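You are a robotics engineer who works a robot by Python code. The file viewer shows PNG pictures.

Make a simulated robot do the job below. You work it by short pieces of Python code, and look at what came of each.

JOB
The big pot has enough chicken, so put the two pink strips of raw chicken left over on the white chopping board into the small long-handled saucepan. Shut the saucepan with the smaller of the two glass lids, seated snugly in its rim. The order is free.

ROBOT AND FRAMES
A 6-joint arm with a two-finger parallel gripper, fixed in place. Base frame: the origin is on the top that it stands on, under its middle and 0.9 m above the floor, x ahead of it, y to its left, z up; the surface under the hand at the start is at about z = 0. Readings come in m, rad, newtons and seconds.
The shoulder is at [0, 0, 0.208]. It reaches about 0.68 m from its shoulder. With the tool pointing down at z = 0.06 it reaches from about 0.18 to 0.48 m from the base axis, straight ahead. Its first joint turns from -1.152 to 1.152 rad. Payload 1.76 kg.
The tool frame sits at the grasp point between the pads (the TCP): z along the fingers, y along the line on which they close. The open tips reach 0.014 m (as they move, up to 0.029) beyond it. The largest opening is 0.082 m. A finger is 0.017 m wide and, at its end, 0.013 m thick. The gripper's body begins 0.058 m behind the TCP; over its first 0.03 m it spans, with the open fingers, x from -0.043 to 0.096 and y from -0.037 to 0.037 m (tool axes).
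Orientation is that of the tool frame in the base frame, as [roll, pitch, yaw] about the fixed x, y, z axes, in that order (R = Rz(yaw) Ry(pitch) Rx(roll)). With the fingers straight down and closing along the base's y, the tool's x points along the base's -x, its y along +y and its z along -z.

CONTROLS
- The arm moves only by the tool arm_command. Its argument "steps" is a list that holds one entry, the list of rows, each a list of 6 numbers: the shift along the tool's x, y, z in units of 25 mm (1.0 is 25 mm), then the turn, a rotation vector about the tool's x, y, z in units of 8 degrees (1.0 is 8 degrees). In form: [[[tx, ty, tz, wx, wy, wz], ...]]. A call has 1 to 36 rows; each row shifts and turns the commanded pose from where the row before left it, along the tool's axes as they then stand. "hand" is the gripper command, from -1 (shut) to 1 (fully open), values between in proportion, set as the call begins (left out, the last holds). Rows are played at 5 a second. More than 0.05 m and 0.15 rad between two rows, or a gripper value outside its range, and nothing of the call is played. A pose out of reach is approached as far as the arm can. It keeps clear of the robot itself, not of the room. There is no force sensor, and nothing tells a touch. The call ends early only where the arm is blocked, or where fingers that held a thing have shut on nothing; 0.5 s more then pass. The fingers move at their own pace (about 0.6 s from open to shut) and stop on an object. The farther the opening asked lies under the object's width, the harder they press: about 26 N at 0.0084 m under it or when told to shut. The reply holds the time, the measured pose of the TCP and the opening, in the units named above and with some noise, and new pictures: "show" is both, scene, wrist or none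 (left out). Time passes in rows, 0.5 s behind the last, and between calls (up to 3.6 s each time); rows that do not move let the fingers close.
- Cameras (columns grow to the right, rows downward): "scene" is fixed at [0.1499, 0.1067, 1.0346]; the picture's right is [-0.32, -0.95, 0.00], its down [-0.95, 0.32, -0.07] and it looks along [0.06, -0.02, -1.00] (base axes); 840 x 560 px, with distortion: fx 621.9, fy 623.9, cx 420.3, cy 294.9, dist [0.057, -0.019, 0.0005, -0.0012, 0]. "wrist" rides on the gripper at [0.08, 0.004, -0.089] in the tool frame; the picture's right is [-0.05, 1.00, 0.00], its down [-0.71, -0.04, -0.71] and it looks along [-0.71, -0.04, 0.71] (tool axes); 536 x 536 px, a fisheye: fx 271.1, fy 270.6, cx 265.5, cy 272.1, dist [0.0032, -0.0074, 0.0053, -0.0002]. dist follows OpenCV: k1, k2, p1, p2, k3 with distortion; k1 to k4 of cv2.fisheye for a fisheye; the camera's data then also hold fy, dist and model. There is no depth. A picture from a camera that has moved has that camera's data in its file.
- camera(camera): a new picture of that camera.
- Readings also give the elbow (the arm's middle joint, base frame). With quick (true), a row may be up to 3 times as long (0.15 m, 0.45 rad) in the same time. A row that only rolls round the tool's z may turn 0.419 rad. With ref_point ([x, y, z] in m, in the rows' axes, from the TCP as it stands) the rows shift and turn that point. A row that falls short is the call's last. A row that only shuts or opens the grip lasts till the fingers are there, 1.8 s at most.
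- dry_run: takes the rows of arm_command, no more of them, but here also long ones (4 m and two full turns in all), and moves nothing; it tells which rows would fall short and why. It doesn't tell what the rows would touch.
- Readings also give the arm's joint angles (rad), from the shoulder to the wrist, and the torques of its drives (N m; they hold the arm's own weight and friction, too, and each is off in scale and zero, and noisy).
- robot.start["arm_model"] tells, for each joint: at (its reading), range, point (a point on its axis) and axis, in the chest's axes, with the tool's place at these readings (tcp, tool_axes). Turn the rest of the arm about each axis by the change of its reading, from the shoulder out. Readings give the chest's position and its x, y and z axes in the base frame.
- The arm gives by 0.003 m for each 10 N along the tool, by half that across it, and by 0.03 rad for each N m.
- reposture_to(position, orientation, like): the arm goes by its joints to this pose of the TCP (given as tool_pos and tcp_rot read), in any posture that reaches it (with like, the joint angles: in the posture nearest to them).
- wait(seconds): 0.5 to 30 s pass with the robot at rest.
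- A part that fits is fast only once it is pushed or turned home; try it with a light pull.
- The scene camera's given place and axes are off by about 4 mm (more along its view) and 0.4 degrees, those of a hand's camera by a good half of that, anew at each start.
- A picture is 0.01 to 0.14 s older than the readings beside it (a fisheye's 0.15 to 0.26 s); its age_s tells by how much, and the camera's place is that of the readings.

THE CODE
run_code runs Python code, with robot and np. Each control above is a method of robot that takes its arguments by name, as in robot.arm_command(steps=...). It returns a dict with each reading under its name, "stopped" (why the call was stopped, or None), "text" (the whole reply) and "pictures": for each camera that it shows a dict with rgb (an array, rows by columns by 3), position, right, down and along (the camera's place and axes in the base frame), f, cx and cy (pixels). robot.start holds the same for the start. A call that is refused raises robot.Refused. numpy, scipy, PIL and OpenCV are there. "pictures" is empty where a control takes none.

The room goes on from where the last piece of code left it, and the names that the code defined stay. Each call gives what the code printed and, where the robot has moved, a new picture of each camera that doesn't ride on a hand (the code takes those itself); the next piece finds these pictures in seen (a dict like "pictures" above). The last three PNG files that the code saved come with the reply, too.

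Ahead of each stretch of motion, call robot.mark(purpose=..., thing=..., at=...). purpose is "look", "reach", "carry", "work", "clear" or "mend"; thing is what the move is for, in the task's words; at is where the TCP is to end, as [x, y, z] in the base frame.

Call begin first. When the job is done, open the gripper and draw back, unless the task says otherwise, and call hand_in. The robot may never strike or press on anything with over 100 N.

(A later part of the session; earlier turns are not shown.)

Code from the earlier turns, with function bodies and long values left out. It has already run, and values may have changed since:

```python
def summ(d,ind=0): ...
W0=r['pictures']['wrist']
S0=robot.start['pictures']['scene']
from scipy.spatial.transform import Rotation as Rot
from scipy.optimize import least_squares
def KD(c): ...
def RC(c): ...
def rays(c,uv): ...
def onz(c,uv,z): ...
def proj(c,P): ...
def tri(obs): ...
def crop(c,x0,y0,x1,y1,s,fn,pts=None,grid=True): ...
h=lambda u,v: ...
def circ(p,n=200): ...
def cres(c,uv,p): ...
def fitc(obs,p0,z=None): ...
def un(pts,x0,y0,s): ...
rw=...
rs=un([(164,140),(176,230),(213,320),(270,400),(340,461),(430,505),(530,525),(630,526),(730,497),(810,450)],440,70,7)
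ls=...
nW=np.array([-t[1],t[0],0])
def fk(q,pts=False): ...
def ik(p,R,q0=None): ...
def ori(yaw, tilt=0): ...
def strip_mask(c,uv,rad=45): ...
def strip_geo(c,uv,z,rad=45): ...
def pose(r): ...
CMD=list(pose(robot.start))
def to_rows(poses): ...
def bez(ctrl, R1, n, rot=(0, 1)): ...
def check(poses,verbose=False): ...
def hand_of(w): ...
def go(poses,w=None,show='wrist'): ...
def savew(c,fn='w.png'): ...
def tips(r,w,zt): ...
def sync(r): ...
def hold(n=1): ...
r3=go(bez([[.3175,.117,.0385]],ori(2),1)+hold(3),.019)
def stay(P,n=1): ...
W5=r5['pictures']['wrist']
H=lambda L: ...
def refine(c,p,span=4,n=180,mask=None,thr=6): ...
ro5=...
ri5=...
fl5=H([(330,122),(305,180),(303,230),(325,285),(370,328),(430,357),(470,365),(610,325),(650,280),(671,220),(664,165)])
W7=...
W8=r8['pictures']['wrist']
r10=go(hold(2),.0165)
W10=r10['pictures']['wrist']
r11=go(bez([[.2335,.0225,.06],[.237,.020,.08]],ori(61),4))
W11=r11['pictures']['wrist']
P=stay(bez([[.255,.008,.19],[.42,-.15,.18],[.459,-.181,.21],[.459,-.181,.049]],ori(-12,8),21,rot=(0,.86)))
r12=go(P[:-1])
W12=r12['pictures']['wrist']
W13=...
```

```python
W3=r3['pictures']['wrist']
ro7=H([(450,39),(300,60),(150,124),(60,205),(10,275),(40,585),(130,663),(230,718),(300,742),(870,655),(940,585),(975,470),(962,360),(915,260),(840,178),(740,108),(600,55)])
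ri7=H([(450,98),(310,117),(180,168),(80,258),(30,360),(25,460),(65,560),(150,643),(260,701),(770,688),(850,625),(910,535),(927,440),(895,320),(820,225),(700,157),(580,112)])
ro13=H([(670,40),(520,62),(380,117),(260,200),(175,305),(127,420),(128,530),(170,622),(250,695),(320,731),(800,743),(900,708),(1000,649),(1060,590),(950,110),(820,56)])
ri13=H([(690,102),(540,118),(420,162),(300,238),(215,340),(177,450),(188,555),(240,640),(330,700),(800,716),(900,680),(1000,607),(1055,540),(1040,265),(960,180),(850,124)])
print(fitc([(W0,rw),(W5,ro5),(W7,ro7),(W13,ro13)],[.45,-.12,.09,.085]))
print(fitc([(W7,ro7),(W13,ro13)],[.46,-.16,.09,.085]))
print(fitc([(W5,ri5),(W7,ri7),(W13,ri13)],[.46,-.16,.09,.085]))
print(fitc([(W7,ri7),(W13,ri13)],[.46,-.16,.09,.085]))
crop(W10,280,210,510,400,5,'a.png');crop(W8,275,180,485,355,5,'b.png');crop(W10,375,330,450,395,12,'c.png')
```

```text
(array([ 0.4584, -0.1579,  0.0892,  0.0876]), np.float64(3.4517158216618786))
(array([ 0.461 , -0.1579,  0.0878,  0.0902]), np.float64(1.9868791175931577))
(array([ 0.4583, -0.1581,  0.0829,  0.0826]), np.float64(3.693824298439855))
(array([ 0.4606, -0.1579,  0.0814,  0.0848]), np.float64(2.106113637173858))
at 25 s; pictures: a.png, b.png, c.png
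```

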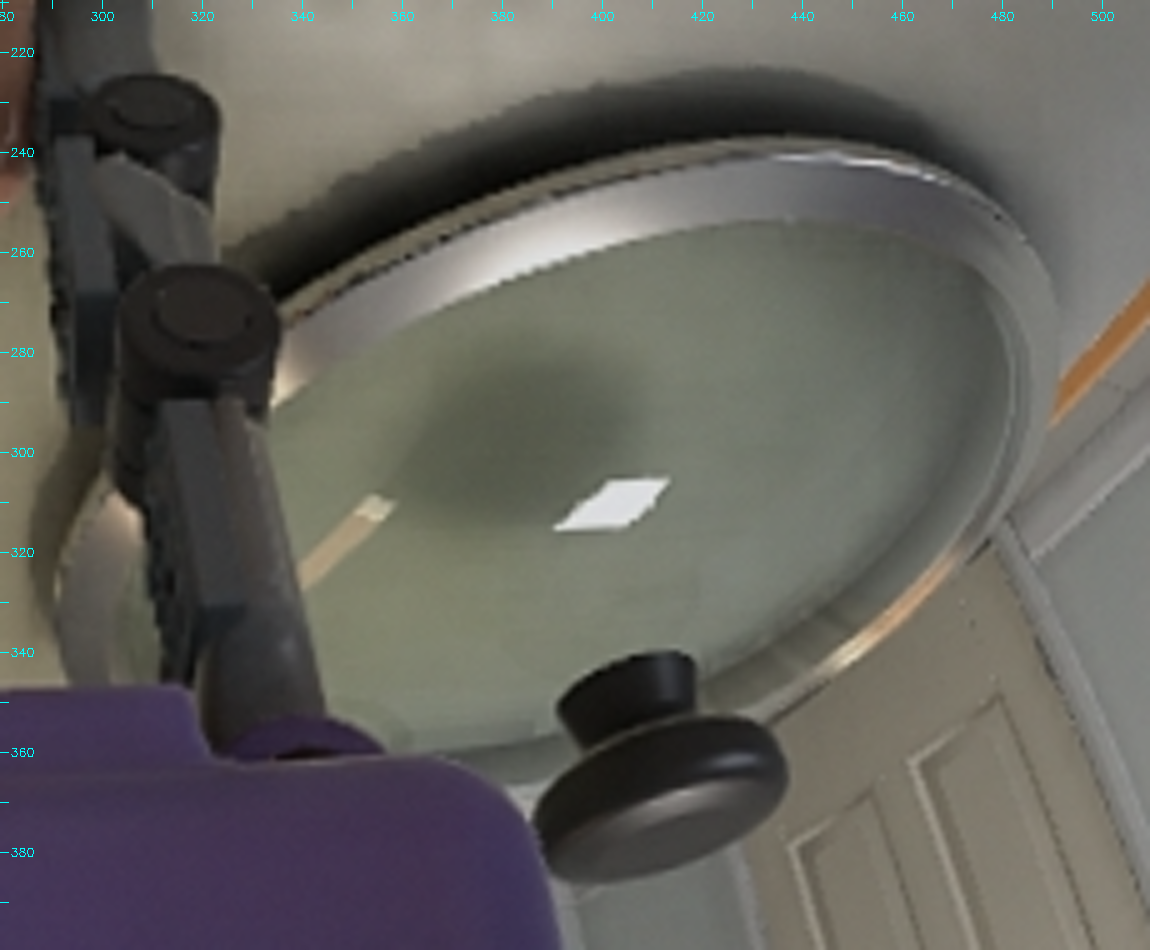

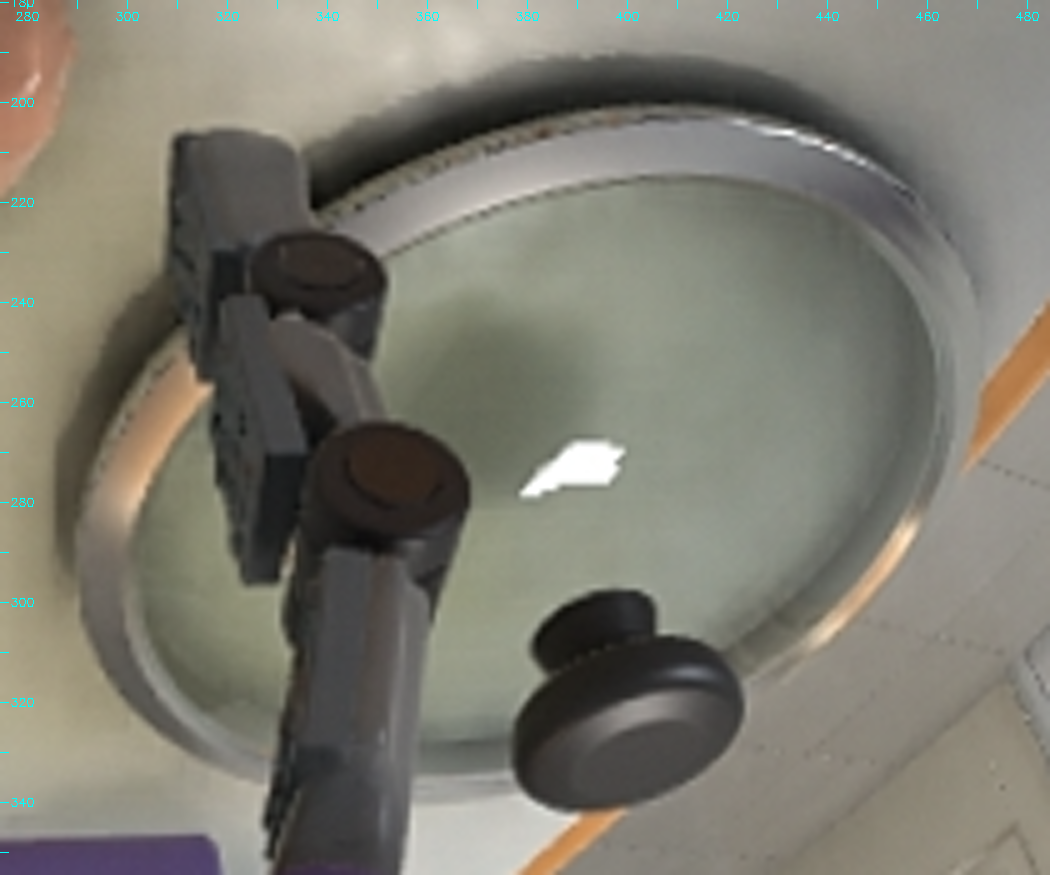

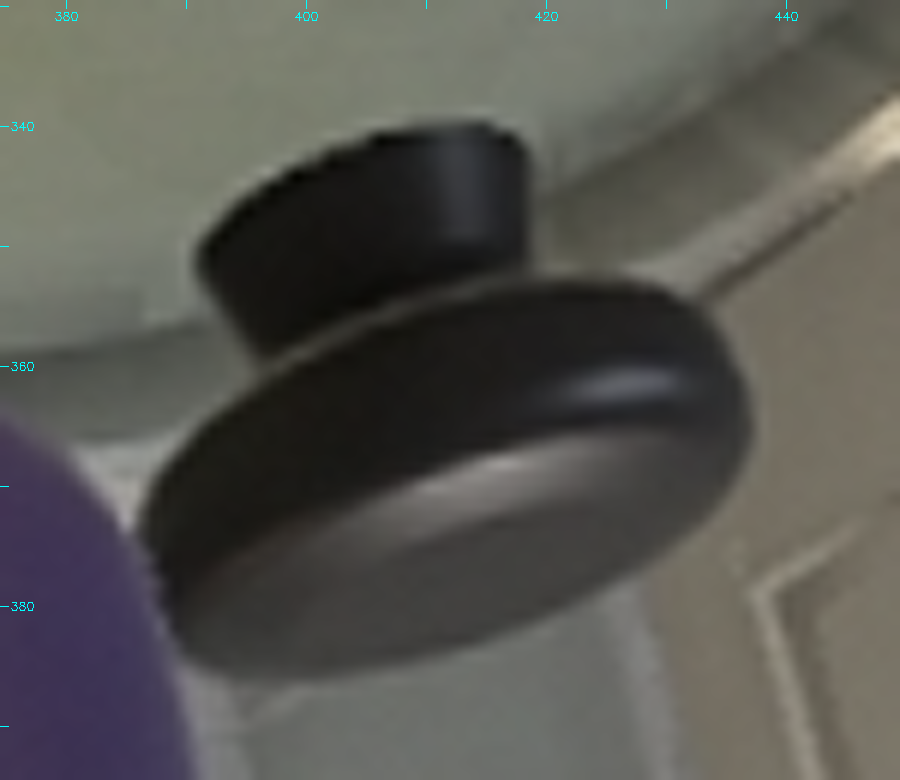

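```python
li10=un([(280,402),(400,328),(520,277),(650,237),(780,220),(890,230),(970,270)],280,210,5)  # inner edge of the lid's band
li8=un([(390,258),(500,208),(600,183),(700,175),(790,190),(860,230),(200,400),(150,480),(128,560)],275,180,5)
lo10=un([(290,322),(400,255),(520,205),(650,168),(780,152),(900,162),(990,207),(1045,280),(1058,360),(1040,455),(990,537),(900,628),(800,702),(58,570),(58,630),(70,675),(480,787)],280,210,5)
lo8=un([(340,222),(450,168),(570,128),(690,112),(800,130),(900,188),(960,265),(978,360),(960,470),(900,575),(820,655),(770,692),(460,795),(250,780),(160,735),(100,655),(76,560),(100,455),(160,365)],275,180,5)
lo0=un([(175,10),(138,110),(127,220),(150,350),(220,470),(330,565),(470,622),(600,637),(720,612),(830,545),(905,440),(941,320),(925,190),(865,75),(800,10)],270,0,6)
kn0=un([(620,146),(555,175),(529,235),(555,300),(610,338),(660,347),(720,320),(741,260),(720,195),(670,155)],270,0,6)
kns=un([(390,653),(335,676),(312,731),(335,787),(390,810),(446,787),(468,731),(446,676)],320,200,6)
fl7=H([(300,132),(235,210),(210,310),(232,400),(290,473),(360,518),(500,547),(610,525),(730,435),(768,340),(757,250),(712,170)])
fl13=H([(352,210),(322,310),(340,410),(470,525),(560,550),(620,550),(770,498),(850,420),(886,310),(860,200),(790,122)])
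VIEWS={'W0':W0,'W5':W5,'W7':W7,'W13':W13,'W8':W8,'W10':W10,'S':S0}
CIRC={'ro':[.461,-.159,.088,.09],'ri':[.461,-.159,.083,.084],'fl':[.461,-.159,.005,.081],'lo':[.187,.153,.022,.09],'kn':[.187,.153,.066,.02]}
OBS=[('ro','W0',rw,1),('ro','W5',ro5,1),('ro','W7',ro7,1.5),('ro','W13',ro13,1.5),('ro','S',rs,.7),('ri','W5',ri5,.7),('ri','W7',ri7,1),('ri','W13',ri13,1),('fl','W5',fl5,.7),('fl','W7',fl7,.7),('fl','W13',fl13,.7),
 ('lo','W0',lo0,.7),('lo','W8',lo8,.7),('lo','W10',lo10,.7),('lo','S',ls,.5),('kn','W0',kn0,.7),('kn','S',kns,.5)]
PTS={'ktop':[('W0',un([(650,246)],270,0,6)[0]),('S',un([(389,732)],320,200,6)[0]),('W8',un([(641,757)],275,180,5)[0]),('W10',un([(467,572)],375,330,12)[0])],
 'kmid':[('W0',un([(635,247)],270,0,6)[0]),('S',un([(390,731)],320,200,6)[0]),('W8',un([(628,722)],275,180,5)[0]),('W10',un([(446,476)],375,330,12)[0])],
 'bc1':[('W0',un([(972,795)],120,110,6)[0]),('W5',h(900,293)),('W7',h(1022,443)),('S',h(773,229))],
 'riv':[('W5',h(665,381)),('W7',h(758,629)),('W13',h(878,626))]}
def adj(c,d,fs=0):
    c=dict(c);R=RC(c);c['position']=np.array(c['position'])+R@d[:3];R=R@Rot.from_rotvec(d[3:6]).as_matrix()
    c['right'],c['down'],c['along']=R.T;c['f']*=1+fs;c['fy']*=1+fs;return c
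def BA(sv=.0007,sr=.002,sf=.003):
    vn=[k for k in VIEWS if k!='S']
    x0=np.r_[np.zeros(13+6*len(vn)),np.concatenate(list(CIRC.values())),np.concatenate([tri([(VIEWS[v],u) for v,u in o])[0] for o in PTS.values()])]
    def unpack(x):
        C={'S':adj(S0,x[6:12])}
        for i,k in enumerate(vn):C[k]=adj(VIEWS[k],x[:6]+x[13+6*i:19+6*i],x[12])
        j=13+6*len(vn);ci={k:x[j+4*i:j+4*i+4] for i,k in enumerate(CIRC)};j+=4*len(CIRC)
        return C,ci,{k:x[j+3*i:j+3*i+3] for i,k in enumerate(PTS)}
    def f(dx):
        x=x0+dx*1e-3;C,ci,pt=unpack(x)
        R=[cres(C[v],u,ci[k])/s for k,v,u,s in OBS]+[(proj(C[v],pt[k])[0]-u)/.8 for k,o in PTS.items() for v,u in o]
        R+=[x[:6]/[.002,.002,.003,.004,.004,.004],x[6:12]/[.004,.004,.007,.007,.007,.007],[x[12]/sf],x[13:13+6*len(vn)]/np.tile([sv]*3+[sr]*3,len(vn))]
        R+=[(ci['ro'][:2]-ci['ri'][:2])/.0003,(ci['fl'][:2]-ci['ri'][:2])/.0003,(ci['lo'][:2]-ci['kn'][:2])/.0003,(ci['kn'][:3]-pt['kmid'])/.0005,(ci['kn'][:2]-pt['ktop'][:2])/.0005]
        return np.concatenate(R)
    def J(d):
        f0=f(d);return np.array([(f(d+1e-2*e)-f0)/1e-2 for e in np.eye(len(d))]).T
    s=least_squares(f,np.zeros(len(x0)),J,max_nfev=12);x=x0+s.x*1e-3;C,ci,pt=unpack(x)
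    print('cost',s.cost,len(s.fun),'mount',x[:6],'scene',x[6:12],'f',x[12]);print(dict(zip(vn,x[13:13+6*len(vn)].reshape(-1,6))));print(ci,pt)
    print([(k,v,round(float(np.std(cres(C[v],u,ci[k]))),2)) for k,v,u,s in OBS]);return x,C,ci,pt
X,CC,ci,pt=BA()
print('neck foot',fitc([(CC['W10'],un([(197,262),(250,195),(350,143),(450,122),(520,140)],375,330,12)),(CC['W8'],un([(532,645),(550,612),(590,592),(630,589),(655,605)],275,180,5))],[.187,.153,.045,.011]))
```

```text
cost 150.01780600147075 329 mount [-0.0019  0.0015 -0.0066 -0.0012  0.0012 -0.0022] scene [ 0.001   0.0018 -0.0057 -0.0049 -0.0014  0.0021] f -0.0015604452487530899
{'W0': array([-0.0003,  0.0009,  0.0007, -0.002 ,  0.0015, -0.0004]), 'W5': array([ 0.0021, -0.0007, -0.0024,  0.0036,  0.0007,  0.0007]), 'W7': array([-0.0014,  0.0008,  0.0006,  0.001 ,  0.0016,  0.0022]), 'W13': array([-0.0005, -0.0009,  0.001 , -0.001 , -0.0012, -0.0011]), 'W8': array([-0.0005,  0.0003, -0.0005, -0.0007, -0.0004,  0.0004]), 'W10': array([ 0.0003, -0.0002,  0.0003, -0.0011, -0.0019, -0.0023])}
{'ro': array([ 0.4549, -0.1596,  0.0932,  0.0885]), 'ri': array([ 0.4547, -0.1597,  0.087 ,  0.0833]), 'fl': array([ 0.4549, -0.1597,  0.0065,  0.082 ]), 'lo': array([0.1826, 0.1548, 0.019 , 0.0905]), 'kn': array([0.1826, 0.1553, 0.0607, 0.0207])} {'ktop': array([0.1825, 0.1554, 0.0665]), 'kmid': array([0.1825, 0.1551, 0.0602]), 'bc1': array([0.5127, 0.046 , 0.01  ]), 'riv': array([ 0.5067, -0.095 ,  0.0701])}
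[('ro', 'W0', 0.87), ('ro', 'W5', 0.59), ('ro', 'W7', 0.99), ('ro', 'W13', 0.94), ('ro', 'S', 0.2), ('ri', 'W5', 0.55), ('ri', 'W7', 1.45), ('ri', 'W13', 1.25), ('fl', 'W5', 0.57), ('fl', 'W7', 0.42), ('fl', 'W13', 0.69), ('lo', 'W0', 0.84), ('lo', 'W8', 0.68), ('lo', 'W10', 1.19), ('lo', 'S', 0.16), ('kn', 'W0', 0.49), ('kn', 'S', 0.08)]
neck foot (array([0.183 , 0.1508, 0.0423, 0.0116]), np.float64(0.15674662015366508))
at 25 s; pictures: none, as the robot has not moved
```

```python
KN=np.array([.1826,.155,.0605]);PAN=np.array([.455,-.1597,.093]);TL=13
RL=ori(38,TL);RP=ori(-19,TL)
G=KN-.016*RL[:,2];HV=G+[0,0,.042]
P=stay(bez([[.456,-.165,.20],[.42,-.13,.19],[.20,.15,.20],HV],RL,19,rot=(.12,1)),2);check(P,True)
for p,R in ((G,RL),(PAN+[0,0,.044]-.016*RP[:,2],RP),(PAN+[0,0,.08]-.016*RP[:,2],RP)):print(p,ik(p,R))
```

```text
max step 0.04388551374765623 0.10151301004431958
[ 0.4589 -0.1806  0.0526] [ 0.3918  1.1291  0.      0.6966 -0.066   1.1779 -0.1197] 0.0 [ 0.4325 -0.175   0.2451]
[ 0.4586 -0.1793  0.0633] [ 0.3899  1.1079  0.      0.6934 -0.0695  1.2023 -0.1141] 0.0 [ 0.4322 -0.1738  0.2558]
[ 0.4575 -0.1768  0.0807] [ 0.3863  1.0725  0.      0.6895 -0.0759  1.2413 -0.1036] 0.0 [ 0.4311 -0.1712  0.2732]
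[ 0.4547 -0.1717  0.104 ] [ 0.3793  1.0164  0.      0.7    -0.0842  1.2867 -0.0876] 0.0 [ 0.4283 -0.1661  0.2965]
[ 0.4473 -0.1611  0.1307] [ 0.3677  0.9165  0.      0.7749 -0.1029  1.3096 -0.0804] 0.0 [ 0.4203 -0.1563  0.3231]
[ 0.4322 -0.1415  0.1545] [ 0.343   0.7602  0.      0.9539 -0.1141  1.2831 -0.0921] 0.0 [ 0.4041 -0.1381  0.3468]
[ 0.4101 -0.114   0.17  ] [ 0.3031  0.5837  0.      1.1841 -0.1164  1.2241 -0.1166] 0.0 [ 0.3806 -0.1128  0.3621]
[ 0.3845 -0.0825  0.1783] [ 0.2507  0.416   0.      1.4082 -0.1205  1.161  -0.144 ] 0.0 [ 0.3534 -0.0841  0.3702]
[ 0.3572 -0.0491  0.182 ] [ 0.1851  0.2627  0.      1.6101 -0.1262  1.1046 -0.1697] 0.0 [ 0.3246 -0.0542  0.3736]
[ 0.3293 -0.0152  0.1825] [ 0.104   0.1246  0.      1.7865 -0.1297  1.0573 -0.1884] 0.0 [ 0.2955 -0.0242  0.3737]
[0.3017 0.018  0.1805] [ 0.0048  0.0039  0.      1.9366 -0.1272  1.018  -0.194 ] 0.0 [0.267  0.0052 0.3714]
[0.2751 0.0497 0.1765] [-0.1132 -0.096   0.      2.0605 -0.1153  0.9835 -0.1819] 0.0 [0.2401 0.0332 0.367 ]
[0.2504 0.0788 0.1707] [-0.2466 -0.1712  0.      2.1594 -0.0928  0.9493 -0.151 ] 0.0 [0.2153 0.0591 0.3608]
[0.2283 0.1043 0.163 ] [-0.3862 -0.2187  0.      2.2361 -0.0622  0.9112 -0.1048] 0.0 [0.1933 0.082  0.3529]
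[0.2095 0.1253 0.1536] [-0.5171 -0.2395  0.      2.2952 -0.0301  0.8663 -0.0514] 0.0 [0.1746 0.1011 0.3433]
[0.1948 0.1407 0.1426] [-0.6226 -0.2381  0.      2.3424 -0.0038  0.8139 -0.0019] 0.0 [0.1601 0.1151 0.3322]
[0.1852 0.1495 0.1309] [-0.6887 -0.2231  0.      2.3818  0.0114  0.7576  0.0312] 0.0 [0.1507 0.1232 0.3204]
[0.1808 0.1525 0.1216] [-0.714  -0.2065  0.      2.4101  0.0158  0.7118  0.0424] 0.0 [0.1464 0.1257 0.311 ]
[0.1798 0.1528 0.1181] [-0.7181 -0.1998  0.      2.4202  0.016   0.6946  0.0431] 0.0 [0.1454 0.1259 0.3075]
[0.1798 0.1528 0.1181] [-0.7181 -0.1998  0.      2.4202  0.016   0.6946  0.0431] 0.0 [0.1454 0.1259 0.3075]
[0.1798 0.1528 0.1181] [-0.7181 -0.1998  0.      2.4202  0.016   0.6946  0.0431] 0.0 [0.1454 0.1259 0.3075]
every row is in reach
[0.1798 0.1528 0.0761] (array([-0.7175, -0.057 ,  0.    ,  2.4932,  0.0137,  0.479 ,  0.0464]), np.float64(4.2421202551518455e-07))
[ 0.4516 -0.1585  0.1526] (array([ 0.3387,  0.8116,  0.    ,  0.8844, -0.0048,  1.2188, -0.0026]), np.float64(6.648640087124688e-09))
[ 0.4516 -0.1585  0.1886] (array([ 0.3392,  0.8257,  0.    ,  0.716 , -0.009 ,  1.3732,  0.0012]), np.float64(4.165474805673459e-11))
at 25 s; pictures: scene
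```

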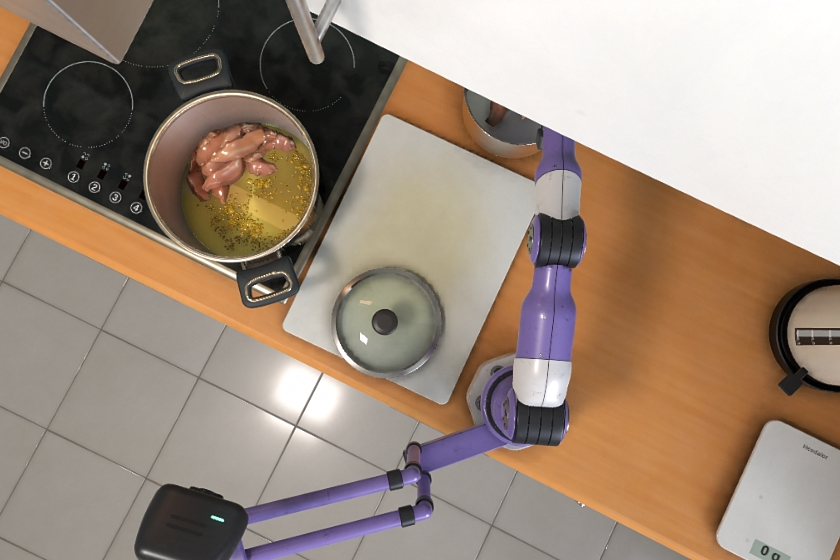

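```python
robot.mark(purpose='reach',thing='smaller glass lid',at=[float(v) for v in G])
r14=go(P,.062);W14=r14['pictures']['wrist'];savew(W14)
A14=adj(W14,X[:6],X[12])
crop(W14,110,0,430,290,4,'a.png',np.r_[proj(A14,circ(ci['lo'],90)),proj(A14,circ(ci['kn'],40))])
```

```text
t: 29.1
tool_pos: [0.1784, 0.1535, 0.1167]
tcp_rot: [-3.14, 0.22, -2.482]
grip_width: 0.0619
joint angles: [-0.724, -0.199, 0.0, 2.419, 0.021, 0.702, 0.051]
joint torques: [0.63, -3.49, 0.04, -3.88, -0.06, -0.27, -0.01]
elbow: [-0.0146, -0.0152, 0.4407]
joints allow a turn about the tool's z of: [2.967, -2.967]
chest position: [0.0004, -0.001, 0.207]
chest axes: [[1.0, 0.0, 0.0], [0.0, 1.0, 0.0], [0.0, 0.0, 1.0]]
stopped None err [-0.0014  0.0007 -0.0014] [-0.3128  0.257  -0.2283]
at 29 s; pictures: scene, w.png, a.png
```

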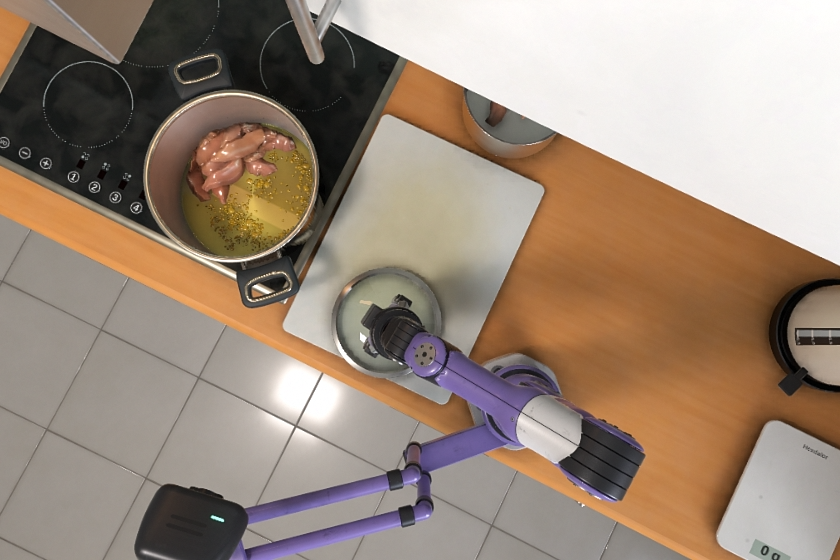

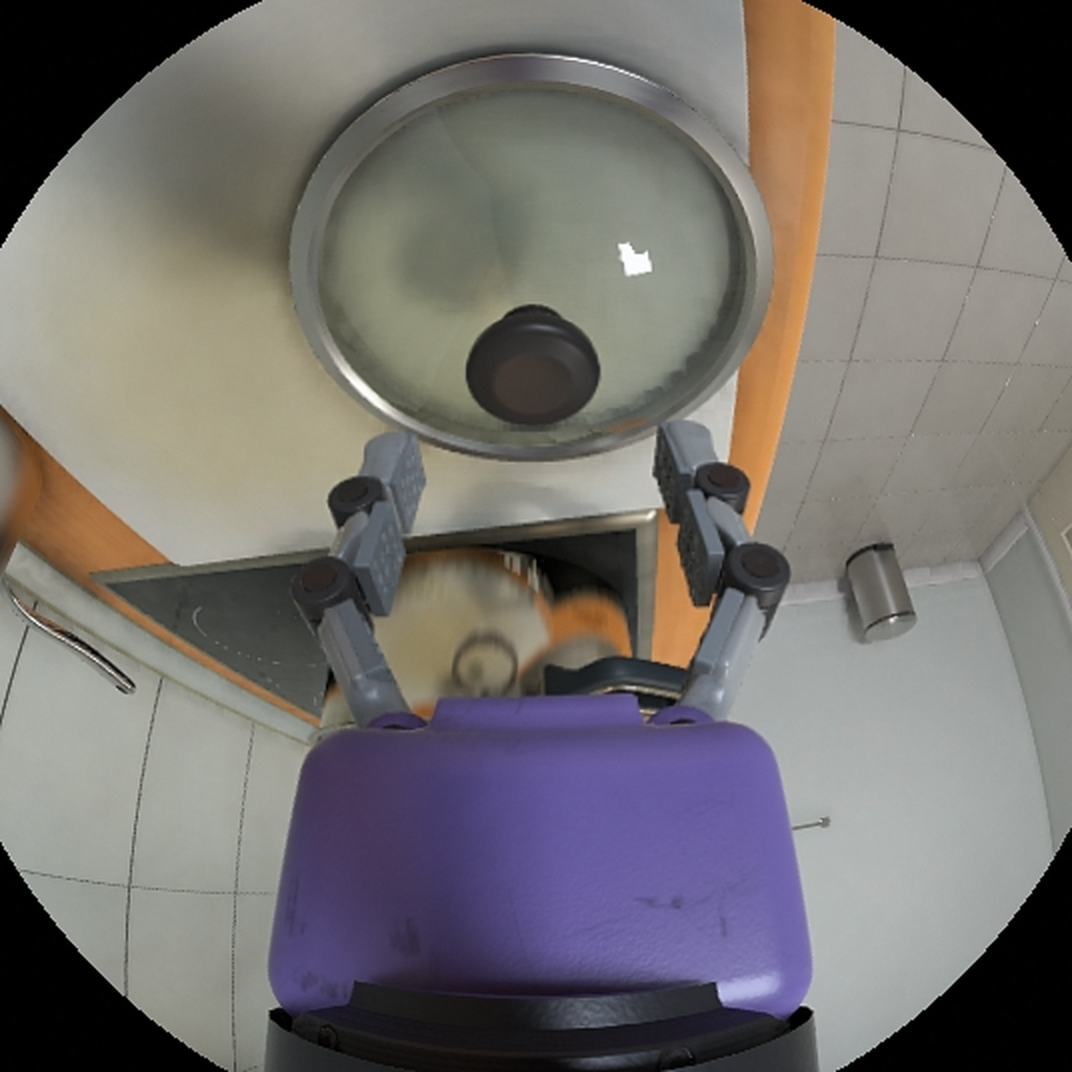

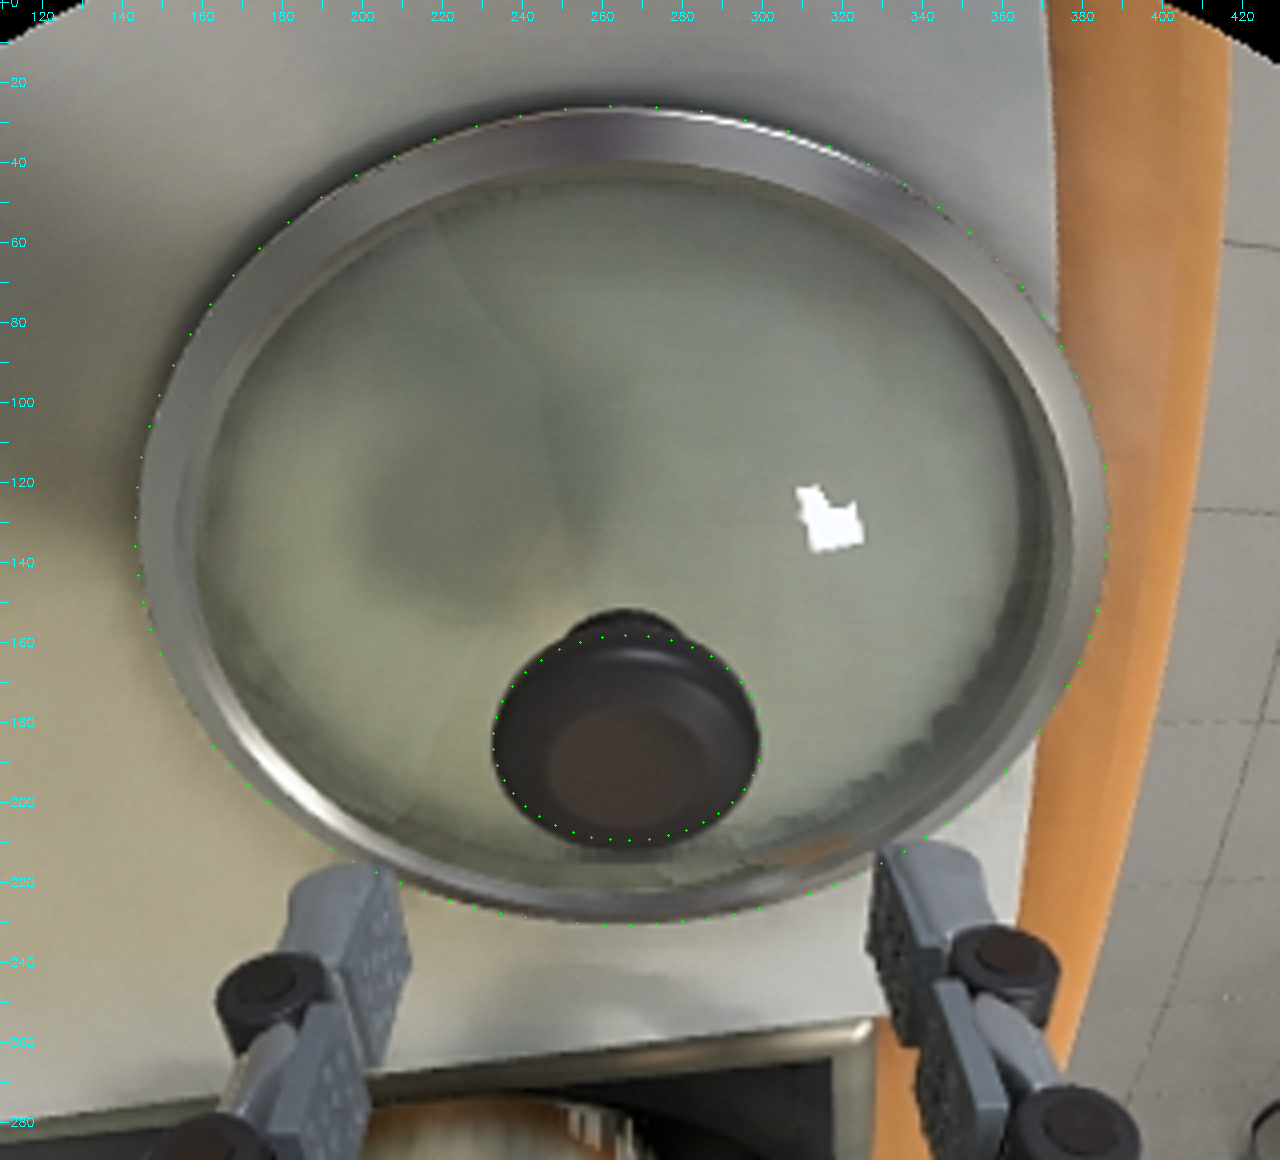

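```python
r15=go(bez([G+[.001,-.0005,0]],RL,5));W15=r15['pictures']['wrist'];A15=adj(W15,X[:6],X[12])
crop(W15,150,150,390,320,5,'a.png',np.r_[proj(A15,circ(ci['kn'],40)),proj(A15,tips(r15,.062,[.023,-.005]))])
p,R=pose(r15);print('knob in tool',R.T@(KN-p))
```

```text
t: 30.6
tool_pos: [0.1795, 0.1535, 0.0745]
tcp_rot: [-3.14, 0.22, -2.482]
grip_width: 0.0619
joint angles: [-0.723, -0.052, 0.0, 2.491, 0.017, 0.485, 0.052]
joint torques: [0.17, -3.51, 0.07, -2.96, 0.04, -0.42, 0.0]
elbow: [0.011, 0.0073, 0.438]
joints allow a turn about the tool's z of: [2.967, -2.967]
chest position: [0.0004, -0.001, 0.207]
chest axes: [[1.0, 0.0, 0.0], [0.0, 1.0, 0.0], [0.0, 0.0, 1.0]]
stopped None err [-0.0013  0.0012 -0.0016] [-0.3128  0.257  -0.2283]
knob in tool [-0.0002 -0.0007  0.0144]
at 31 s; pictures: scene, a.png
```

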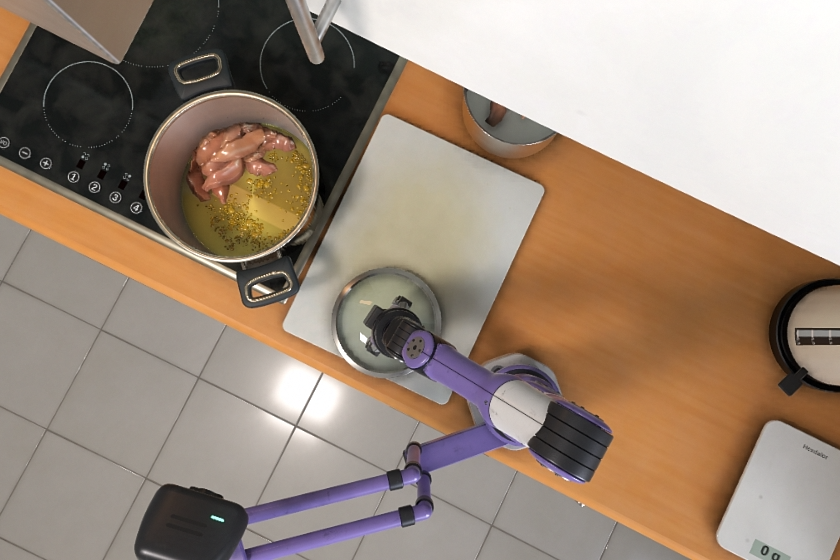

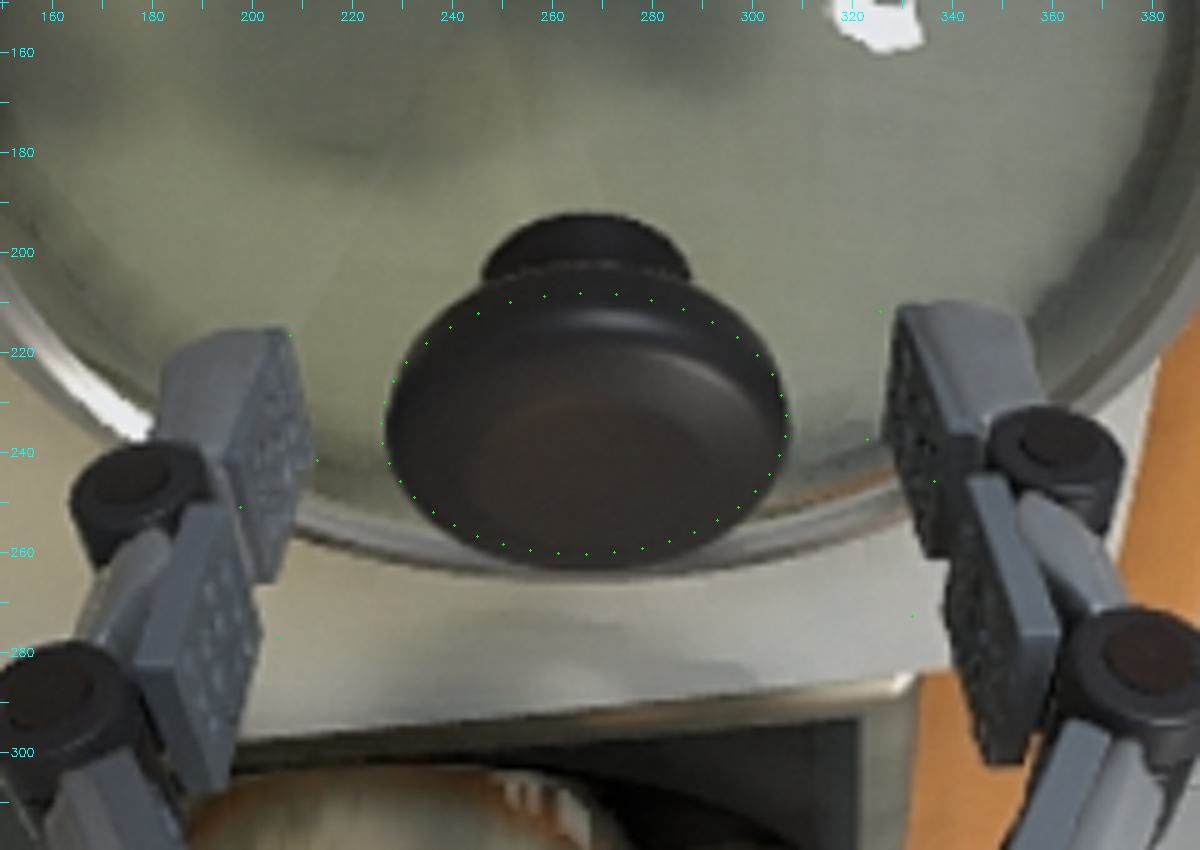

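```python
r16=go(hold(2),.028);W16=r16['pictures']['wrist'];A16=adj(W16,X[:6],X[12])
crop(W16,80,0,460,330,3,'a.png',np.r_[proj(A16,circ(ci['kn'],40)),proj(A16,circ(ci['lo'],120))])
```

```text
t: 31.5
tool_pos: [0.1794, 0.1534, 0.0774]
tcp_rot: [-3.141, 0.221, -2.482]
grip_width: 0.0407
joint angles: [-0.721, -0.058, 0.0, 2.491, 0.016, 0.487, 0.052]
joint torques: [-0.16, -3.11, 0.02, -3.01, 0.18, -0.33, 0.03]
elbow: [0.011, 0.0073, 0.438]
joints allow a turn about the tool's z of: [2.967, -2.967]
chest position: [0.0004, -0.001, 0.207]
chest axes: [[1.0, 0.0, 0.0], [0.0, 1.0, 0.0], [0.0, 0.0, 1.0]]
stopped None err [-0.0014  0.0011  0.0013] [-0.2335  0.2461 -0.2157]
at 32 s; pictures: scene, a.png
```

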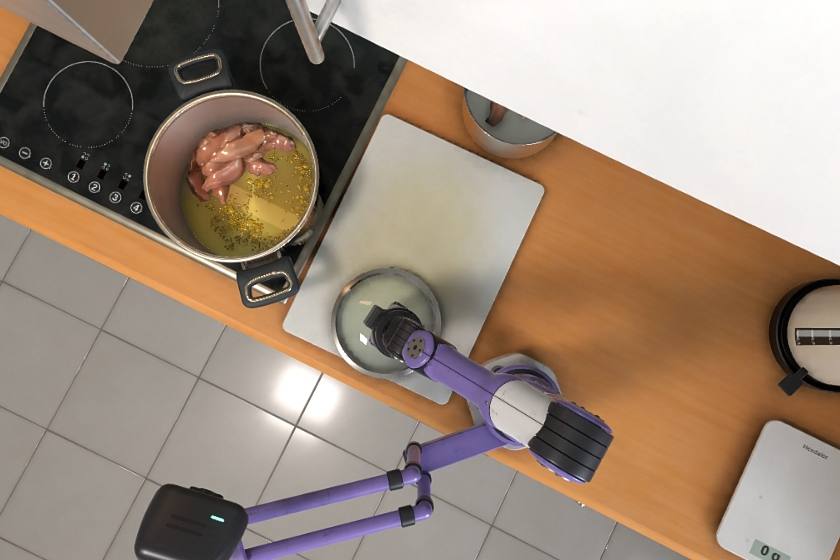

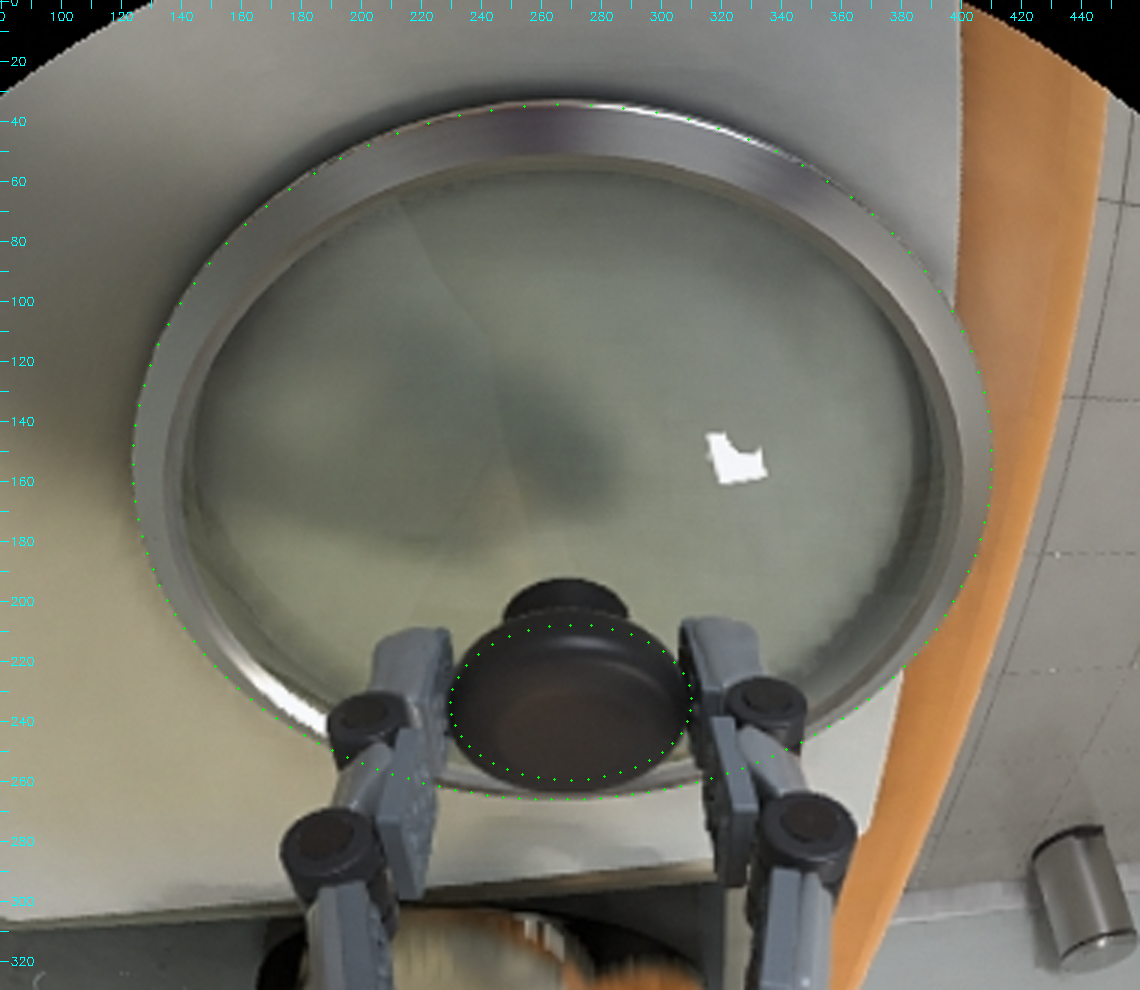

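```python
print('upstand foot',onz(CC['W5'],H([(30,224),(120,245),(200,268)]),0)@nW,onz(CC['W13'],H([(10,355),(125,394)]),0)@nW)
print('handle tip',tri([(CC['W0'],un([(931,807)],80,160,5)[0]),(CC['W5'],h(854,553)),(CC['W7'],h(936,757)),(CC['W13'],h(1002,744))]))
def onwall(c,uv,d):
    r=rays(c,uv);o=c['position'];return o+r*((d-o@nW)/(r@nW))[:,None]
tW=np.array([-nW[1],nW[0],0])
for d in (.53,.54,.55,.56): print(d,[onwall(CC[k],H(u),d)@tW for k,u in (('W0',[(232,560),(145,783)]),('W5',[(322,466),(275,700)]),('W7',[(263,740),(240,900)]))])
Lc=lambda r:pose(r)[1].T@(np.r_[ci['lo'][:3]]-pose(r)[0])
print(Lc(r15),Lc(r16))
LT=(Lc(r15)+2*Lc(r16))/3
SEAT=PAN+[0,0,.002]-RP@LT;print('seat',SEAT)
UP=SEAT+[0,0,.028]
P=stay(bez([CMD[0]+[0,0,.13],[.22,.11,.215],[.38,-.08,.205],UP],RP,20,rot=(.08,1)),2);check(P,True)
print([round(float(np.degrees(np.arccos((R@RL.T)[2,2].clip(-1,1)))),2) for p,R in P])
```

```text
upstand foot [0.5189 0.5182 0.5184] [0.518  0.5182]
handle tip (array([0.6261, 0.0127, 0.0991]), [array([-0.2,  0.2]), array([-0.3,  0.4]), array([ 0.9, -0.8]), array([-0.1, -0. ])])
0.53 [array([0.1823, 0.1824]), array([0.1793, 0.1795]), array([0.1789, 0.1787])]
0.54 [array([0.1825, 0.1826]), array([0.1802, 0.1804]), array([0.1794, 0.1792])]
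0.55 [array([0.1828, 0.1828]), array([0.181 , 0.1812]), array([0.1799, 0.1797])]
0.56 [array([0.183 , 0.1831]), array([0.1818, 0.1821]), array([0.1804, 0.1801])]
[ 0.0089 -0.0008  0.0548] [ 0.0095 -0.0008  0.0577]
seat [ 0.4518 -0.1577  0.1524]
max step 0.03832650493002904 0.10557171783611763
[0.1808 0.1523 0.0791] [-0.7117 -0.0671  0.      2.4873  0.0124  0.4949  0.0412] 0.0 [0.1464 0.1254 0.2685]
[0.1809 0.1521 0.0881] [-0.7107 -0.1008  0.      2.4741  0.0124  0.5418  0.0397] 0.0 [0.1465 0.1252 0.2775]
[0.1815 0.1514 0.1028] [-0.7056 -0.1512  0.      2.4489  0.0116  0.6173  0.0344] 0.0 [0.1472 0.1245 0.2922]
[0.1836 0.1491 0.1226] [-0.6913 -0.2094  0.      2.4079  0.011   0.7165  0.0286] 0.0 [0.149  0.1225 0.312 ]
[0.1891 0.1429 0.1461] [-0.6565 -0.2629  0.      2.3491  0.0121  0.8288  0.0266] 0.0 [0.1536 0.1175 0.3355]
[0.2011 0.1294 0.1689] [-0.5728 -0.2944  0.      2.2778  0.0011  0.9314  0.0021] 0.0 [0.1643 0.1058 0.3583]
[0.2196 0.1082 0.1854] [-0.4417 -0.2897  0.      2.2056 -0.0253  0.9992 -0.038 ] 0.0 [0.1813 0.0871 0.3748]
[0.2419 0.0824 0.195 ] [-0.2965 -0.2498  0.      2.1324 -0.0539  1.0332 -0.0735] 0.0 [0.2021 0.0646 0.3844]
[0.2662 0.0544 0.2   ] [-0.162  -0.1821  0.      2.0514 -0.0725  1.0472 -0.0947] 0.0 [0.2248 0.0405 0.3894]
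[0.2912 0.0255 0.202 ] [-0.0479 -0.0938  0.      1.9577 -0.0779  1.0529 -0.1   ] 0.0 [0.2486 0.0159 0.3914]
[ 0.3162 -0.0035  0.202 ] [ 0.045   0.0083  0.      1.8494 -0.0729  1.0588 -0.0918] 0.0 [ 0.2729 -0.0086  0.3914]
[ 0.3407 -0.0318  0.2006] [ 0.1192  0.1187  0.      1.7268 -0.0619  1.0704 -0.0746] 0.0 [ 0.297  -0.0324  0.39  ]
[ 0.3639 -0.0586  0.1983] [ 0.1781  0.2331  0.      1.5918 -0.0485  1.0906 -0.0541] 0.0 [ 0.3204 -0.0552  0.3877]
[ 0.3854 -0.0832  0.1954] [ 0.2247  0.3478  0.      1.4473 -0.0353  1.12   -0.0349] 0.0 [ 0.3422 -0.0764  0.3848]
[ 0.4045 -0.105   0.1921] [ 0.2614  0.4598  0.      1.2974 -0.0241  1.1577 -0.0198] 0.0 [ 0.3619 -0.0956  0.3816]
[ 0.4209 -0.1236  0.1888] [ 0.2898  0.5658  0.      1.1477 -0.0155  1.2013 -0.0098] 0.0 [ 0.3788 -0.1122  0.3782]
[ 0.4342 -0.1383  0.1856] [ 0.3109  0.6619  0.      1.0057 -0.0099  1.2472 -0.0042] 0.0 [ 0.3924 -0.1256  0.375 ]
[ 0.4439 -0.1491  0.1829] [ 0.3255  0.7419  0.      0.8829 -0.0068  1.29   -0.0016] 0.0 [ 0.4023 -0.1355  0.3723]
[ 0.4498 -0.1555  0.181 ] [ 0.3341  0.7971  0.      0.7959 -0.0055  1.3218 -0.0005] 0.0 [ 0.4084 -0.1415  0.3705]
[ 0.4518 -0.1577  0.1804] [ 0.3369  0.8172  0.      0.7637 -0.0053  1.3339 -0.0002] 0.0 [ 0.4105 -0.1435  0.3698]
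[ 0.4518 -0.1577  0.1804] [ 0.3369  0.8172  0.      0.7637 -0.0053  1.3339 -0.0002] 0.0 [ 0.4105 -0.1435  0.3698]
[ 0.4518 -0.1577  0.1804] [ 0.3369  0.8172  0.      0.7637 -0.0053  1.3339 -0.0002] 0.0 [ 0.4105 -0.1435  0.3698]
every row is in reach
[0.0, 0.0, 0.0, 0.0, 0.0, 0.0, 0.0, 0.0, 0.0, 0.0, 0.0, 0.0, 0.0, 0.0, 0.0, 0.0, 0.0, 0.0, 0.0, 0.0, 0.0, 0.0]
at 32 s; pictures: scene
```

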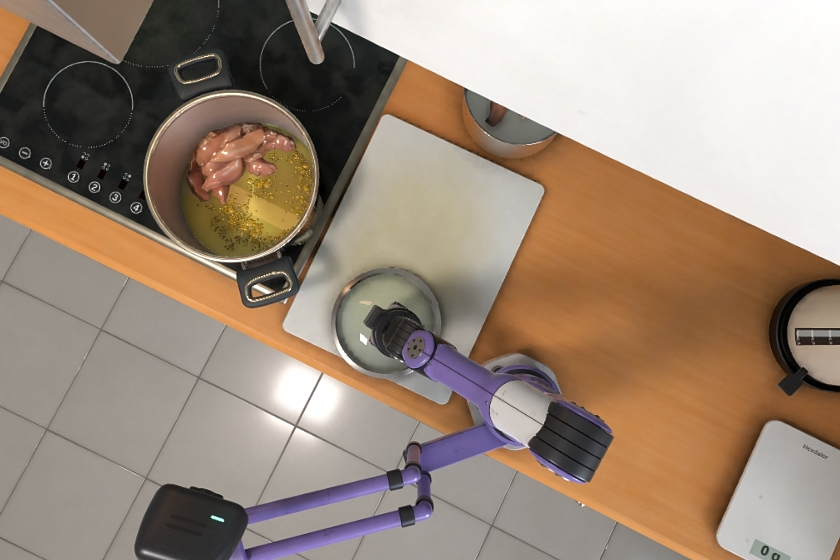

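```python
A3=adj(W3,X[:6],X[12])
for d in (.52,.53,.54,.55,.56):
    print(d,[onwall(c,H(u),d)@tW for c,u in ((CC['W0'],[(418,620),(408,705)]),(CC['W5'],[(803,590),(845,880)]),(CC['W7'],[(850,740),(873,900)]),(CC['W13'],[(900,735),(910,820)]),(A3,[(270,830),(257,980)]))])
    print('    ',[onwall(c,H(u),d)@tW for c,u in ((CC['W7'],[(263,740),(240,900)]),(A3,[(20,790),(5,830)]),(CC['W0'],[(232,560),(145,783)]))])
```

```text
0.52 [array([0.3699, 0.3731]), array([0.5324, 0.5284]), array([0.5232, 0.517 ]), array([0.51 , 0.496]), array([0.3755, 0.3843])]
     [array([0.1784, 0.1782]), array([0.1845, 0.1834]), array([0.182 , 0.1821])]
0.53 [array([0.3749, 0.3782]), array([0.5523, 0.548 ]), array([0.5446, 0.538 ]), array([0.5351, 0.5201]), array([0.3785, 0.3875])]
     [array([0.1789, 0.1787]), array([0.1831, 0.182 ]), array([0.1823, 0.1824])]
0.54 [array([0.38  , 0.3833]), array([0.5721, 0.5677]), array([0.5661, 0.559 ]), array([0.5603, 0.5443]), array([0.3815, 0.3907])]
     [array([0.1794, 0.1792]), array([0.1817, 0.1806]), array([0.1825, 0.1826])]
0.55 [array([0.385 , 0.3884]), array([0.592 , 0.5873]), array([0.5875, 0.5801]), array([0.5854, 0.5685]), array([0.3845, 0.3939])]
     [array([0.1799, 0.1797]), array([0.1802, 0.1791]), array([0.1828, 0.1828])]
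0.56 [array([0.39  , 0.3936]), array([0.6119, 0.607 ]), array([0.6089, 0.6011]), array([0.6105, 0.5926]), array([0.3875, 0.3971])]
     [array([0.1804, 0.1801]), array([0.1788, 0.1777]), array([0.183 , 0.1831])]
at 32 s; pictures: none, as the robot has not moved
```

```python
robot.mark(purpose='carry',thing='smaller glass lid',at=[float(v) for v in SEAT])
P=stay(bez([CMD[0]+[0,0,.13],[.22,.11,.215],[.38,-.08,.205],UP],RP,22,rot=(.08,1)),2)
r17=go(P);W17=r17['pictures']['wrist'];A17=adj(W17,X[:6],X[12]);savew(W17)
p,R=pose(r17);p6,R6=pose(r16)
lid_pred=(circ(ci['lo'],120)-p6)@R6@R.T+p
crop(W17,80,0,460,330,3,'a.png',np.r_[proj(A17,circ(ci['ro'],60)),proj(A17,lid_pred)])
```

```text
t: 33.6
tool_pos: [0.2297, 0.0958, 0.1915]
tcp_rot: [-3.14, 0.221, -2.682]
grip_width: 0.0275
joint angles: [-0.374, -0.276, 0.0, 2.168, -0.037, 1.028, -0.052]
joint torques: [0.01, -3.18, -0.01, -4.03, 0.01, -0.43, -0.04]
elbow: [-0.0377, -0.0133, 0.4365]
joints allow a turn about the tool's z of: [2.967, -2.967]
chest position: [0.0004, -0.001, 0.207]
chest axes: [[1.0, 0.0, 0.0], [0.0, 1.0, 0.0], [0.0, 0.0, 1.0]]
stopped in row 9: the held thing left the tool; the commanded pose is now the measured one
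stopped stopped in row 9: the held thing left the tool; the commanded pose is now the measured one err [-0.2221  0.2535  0.0111] [-0.1133  0.34   45.3123]
at 34 s; pictures: scene, w.png, a.png
```

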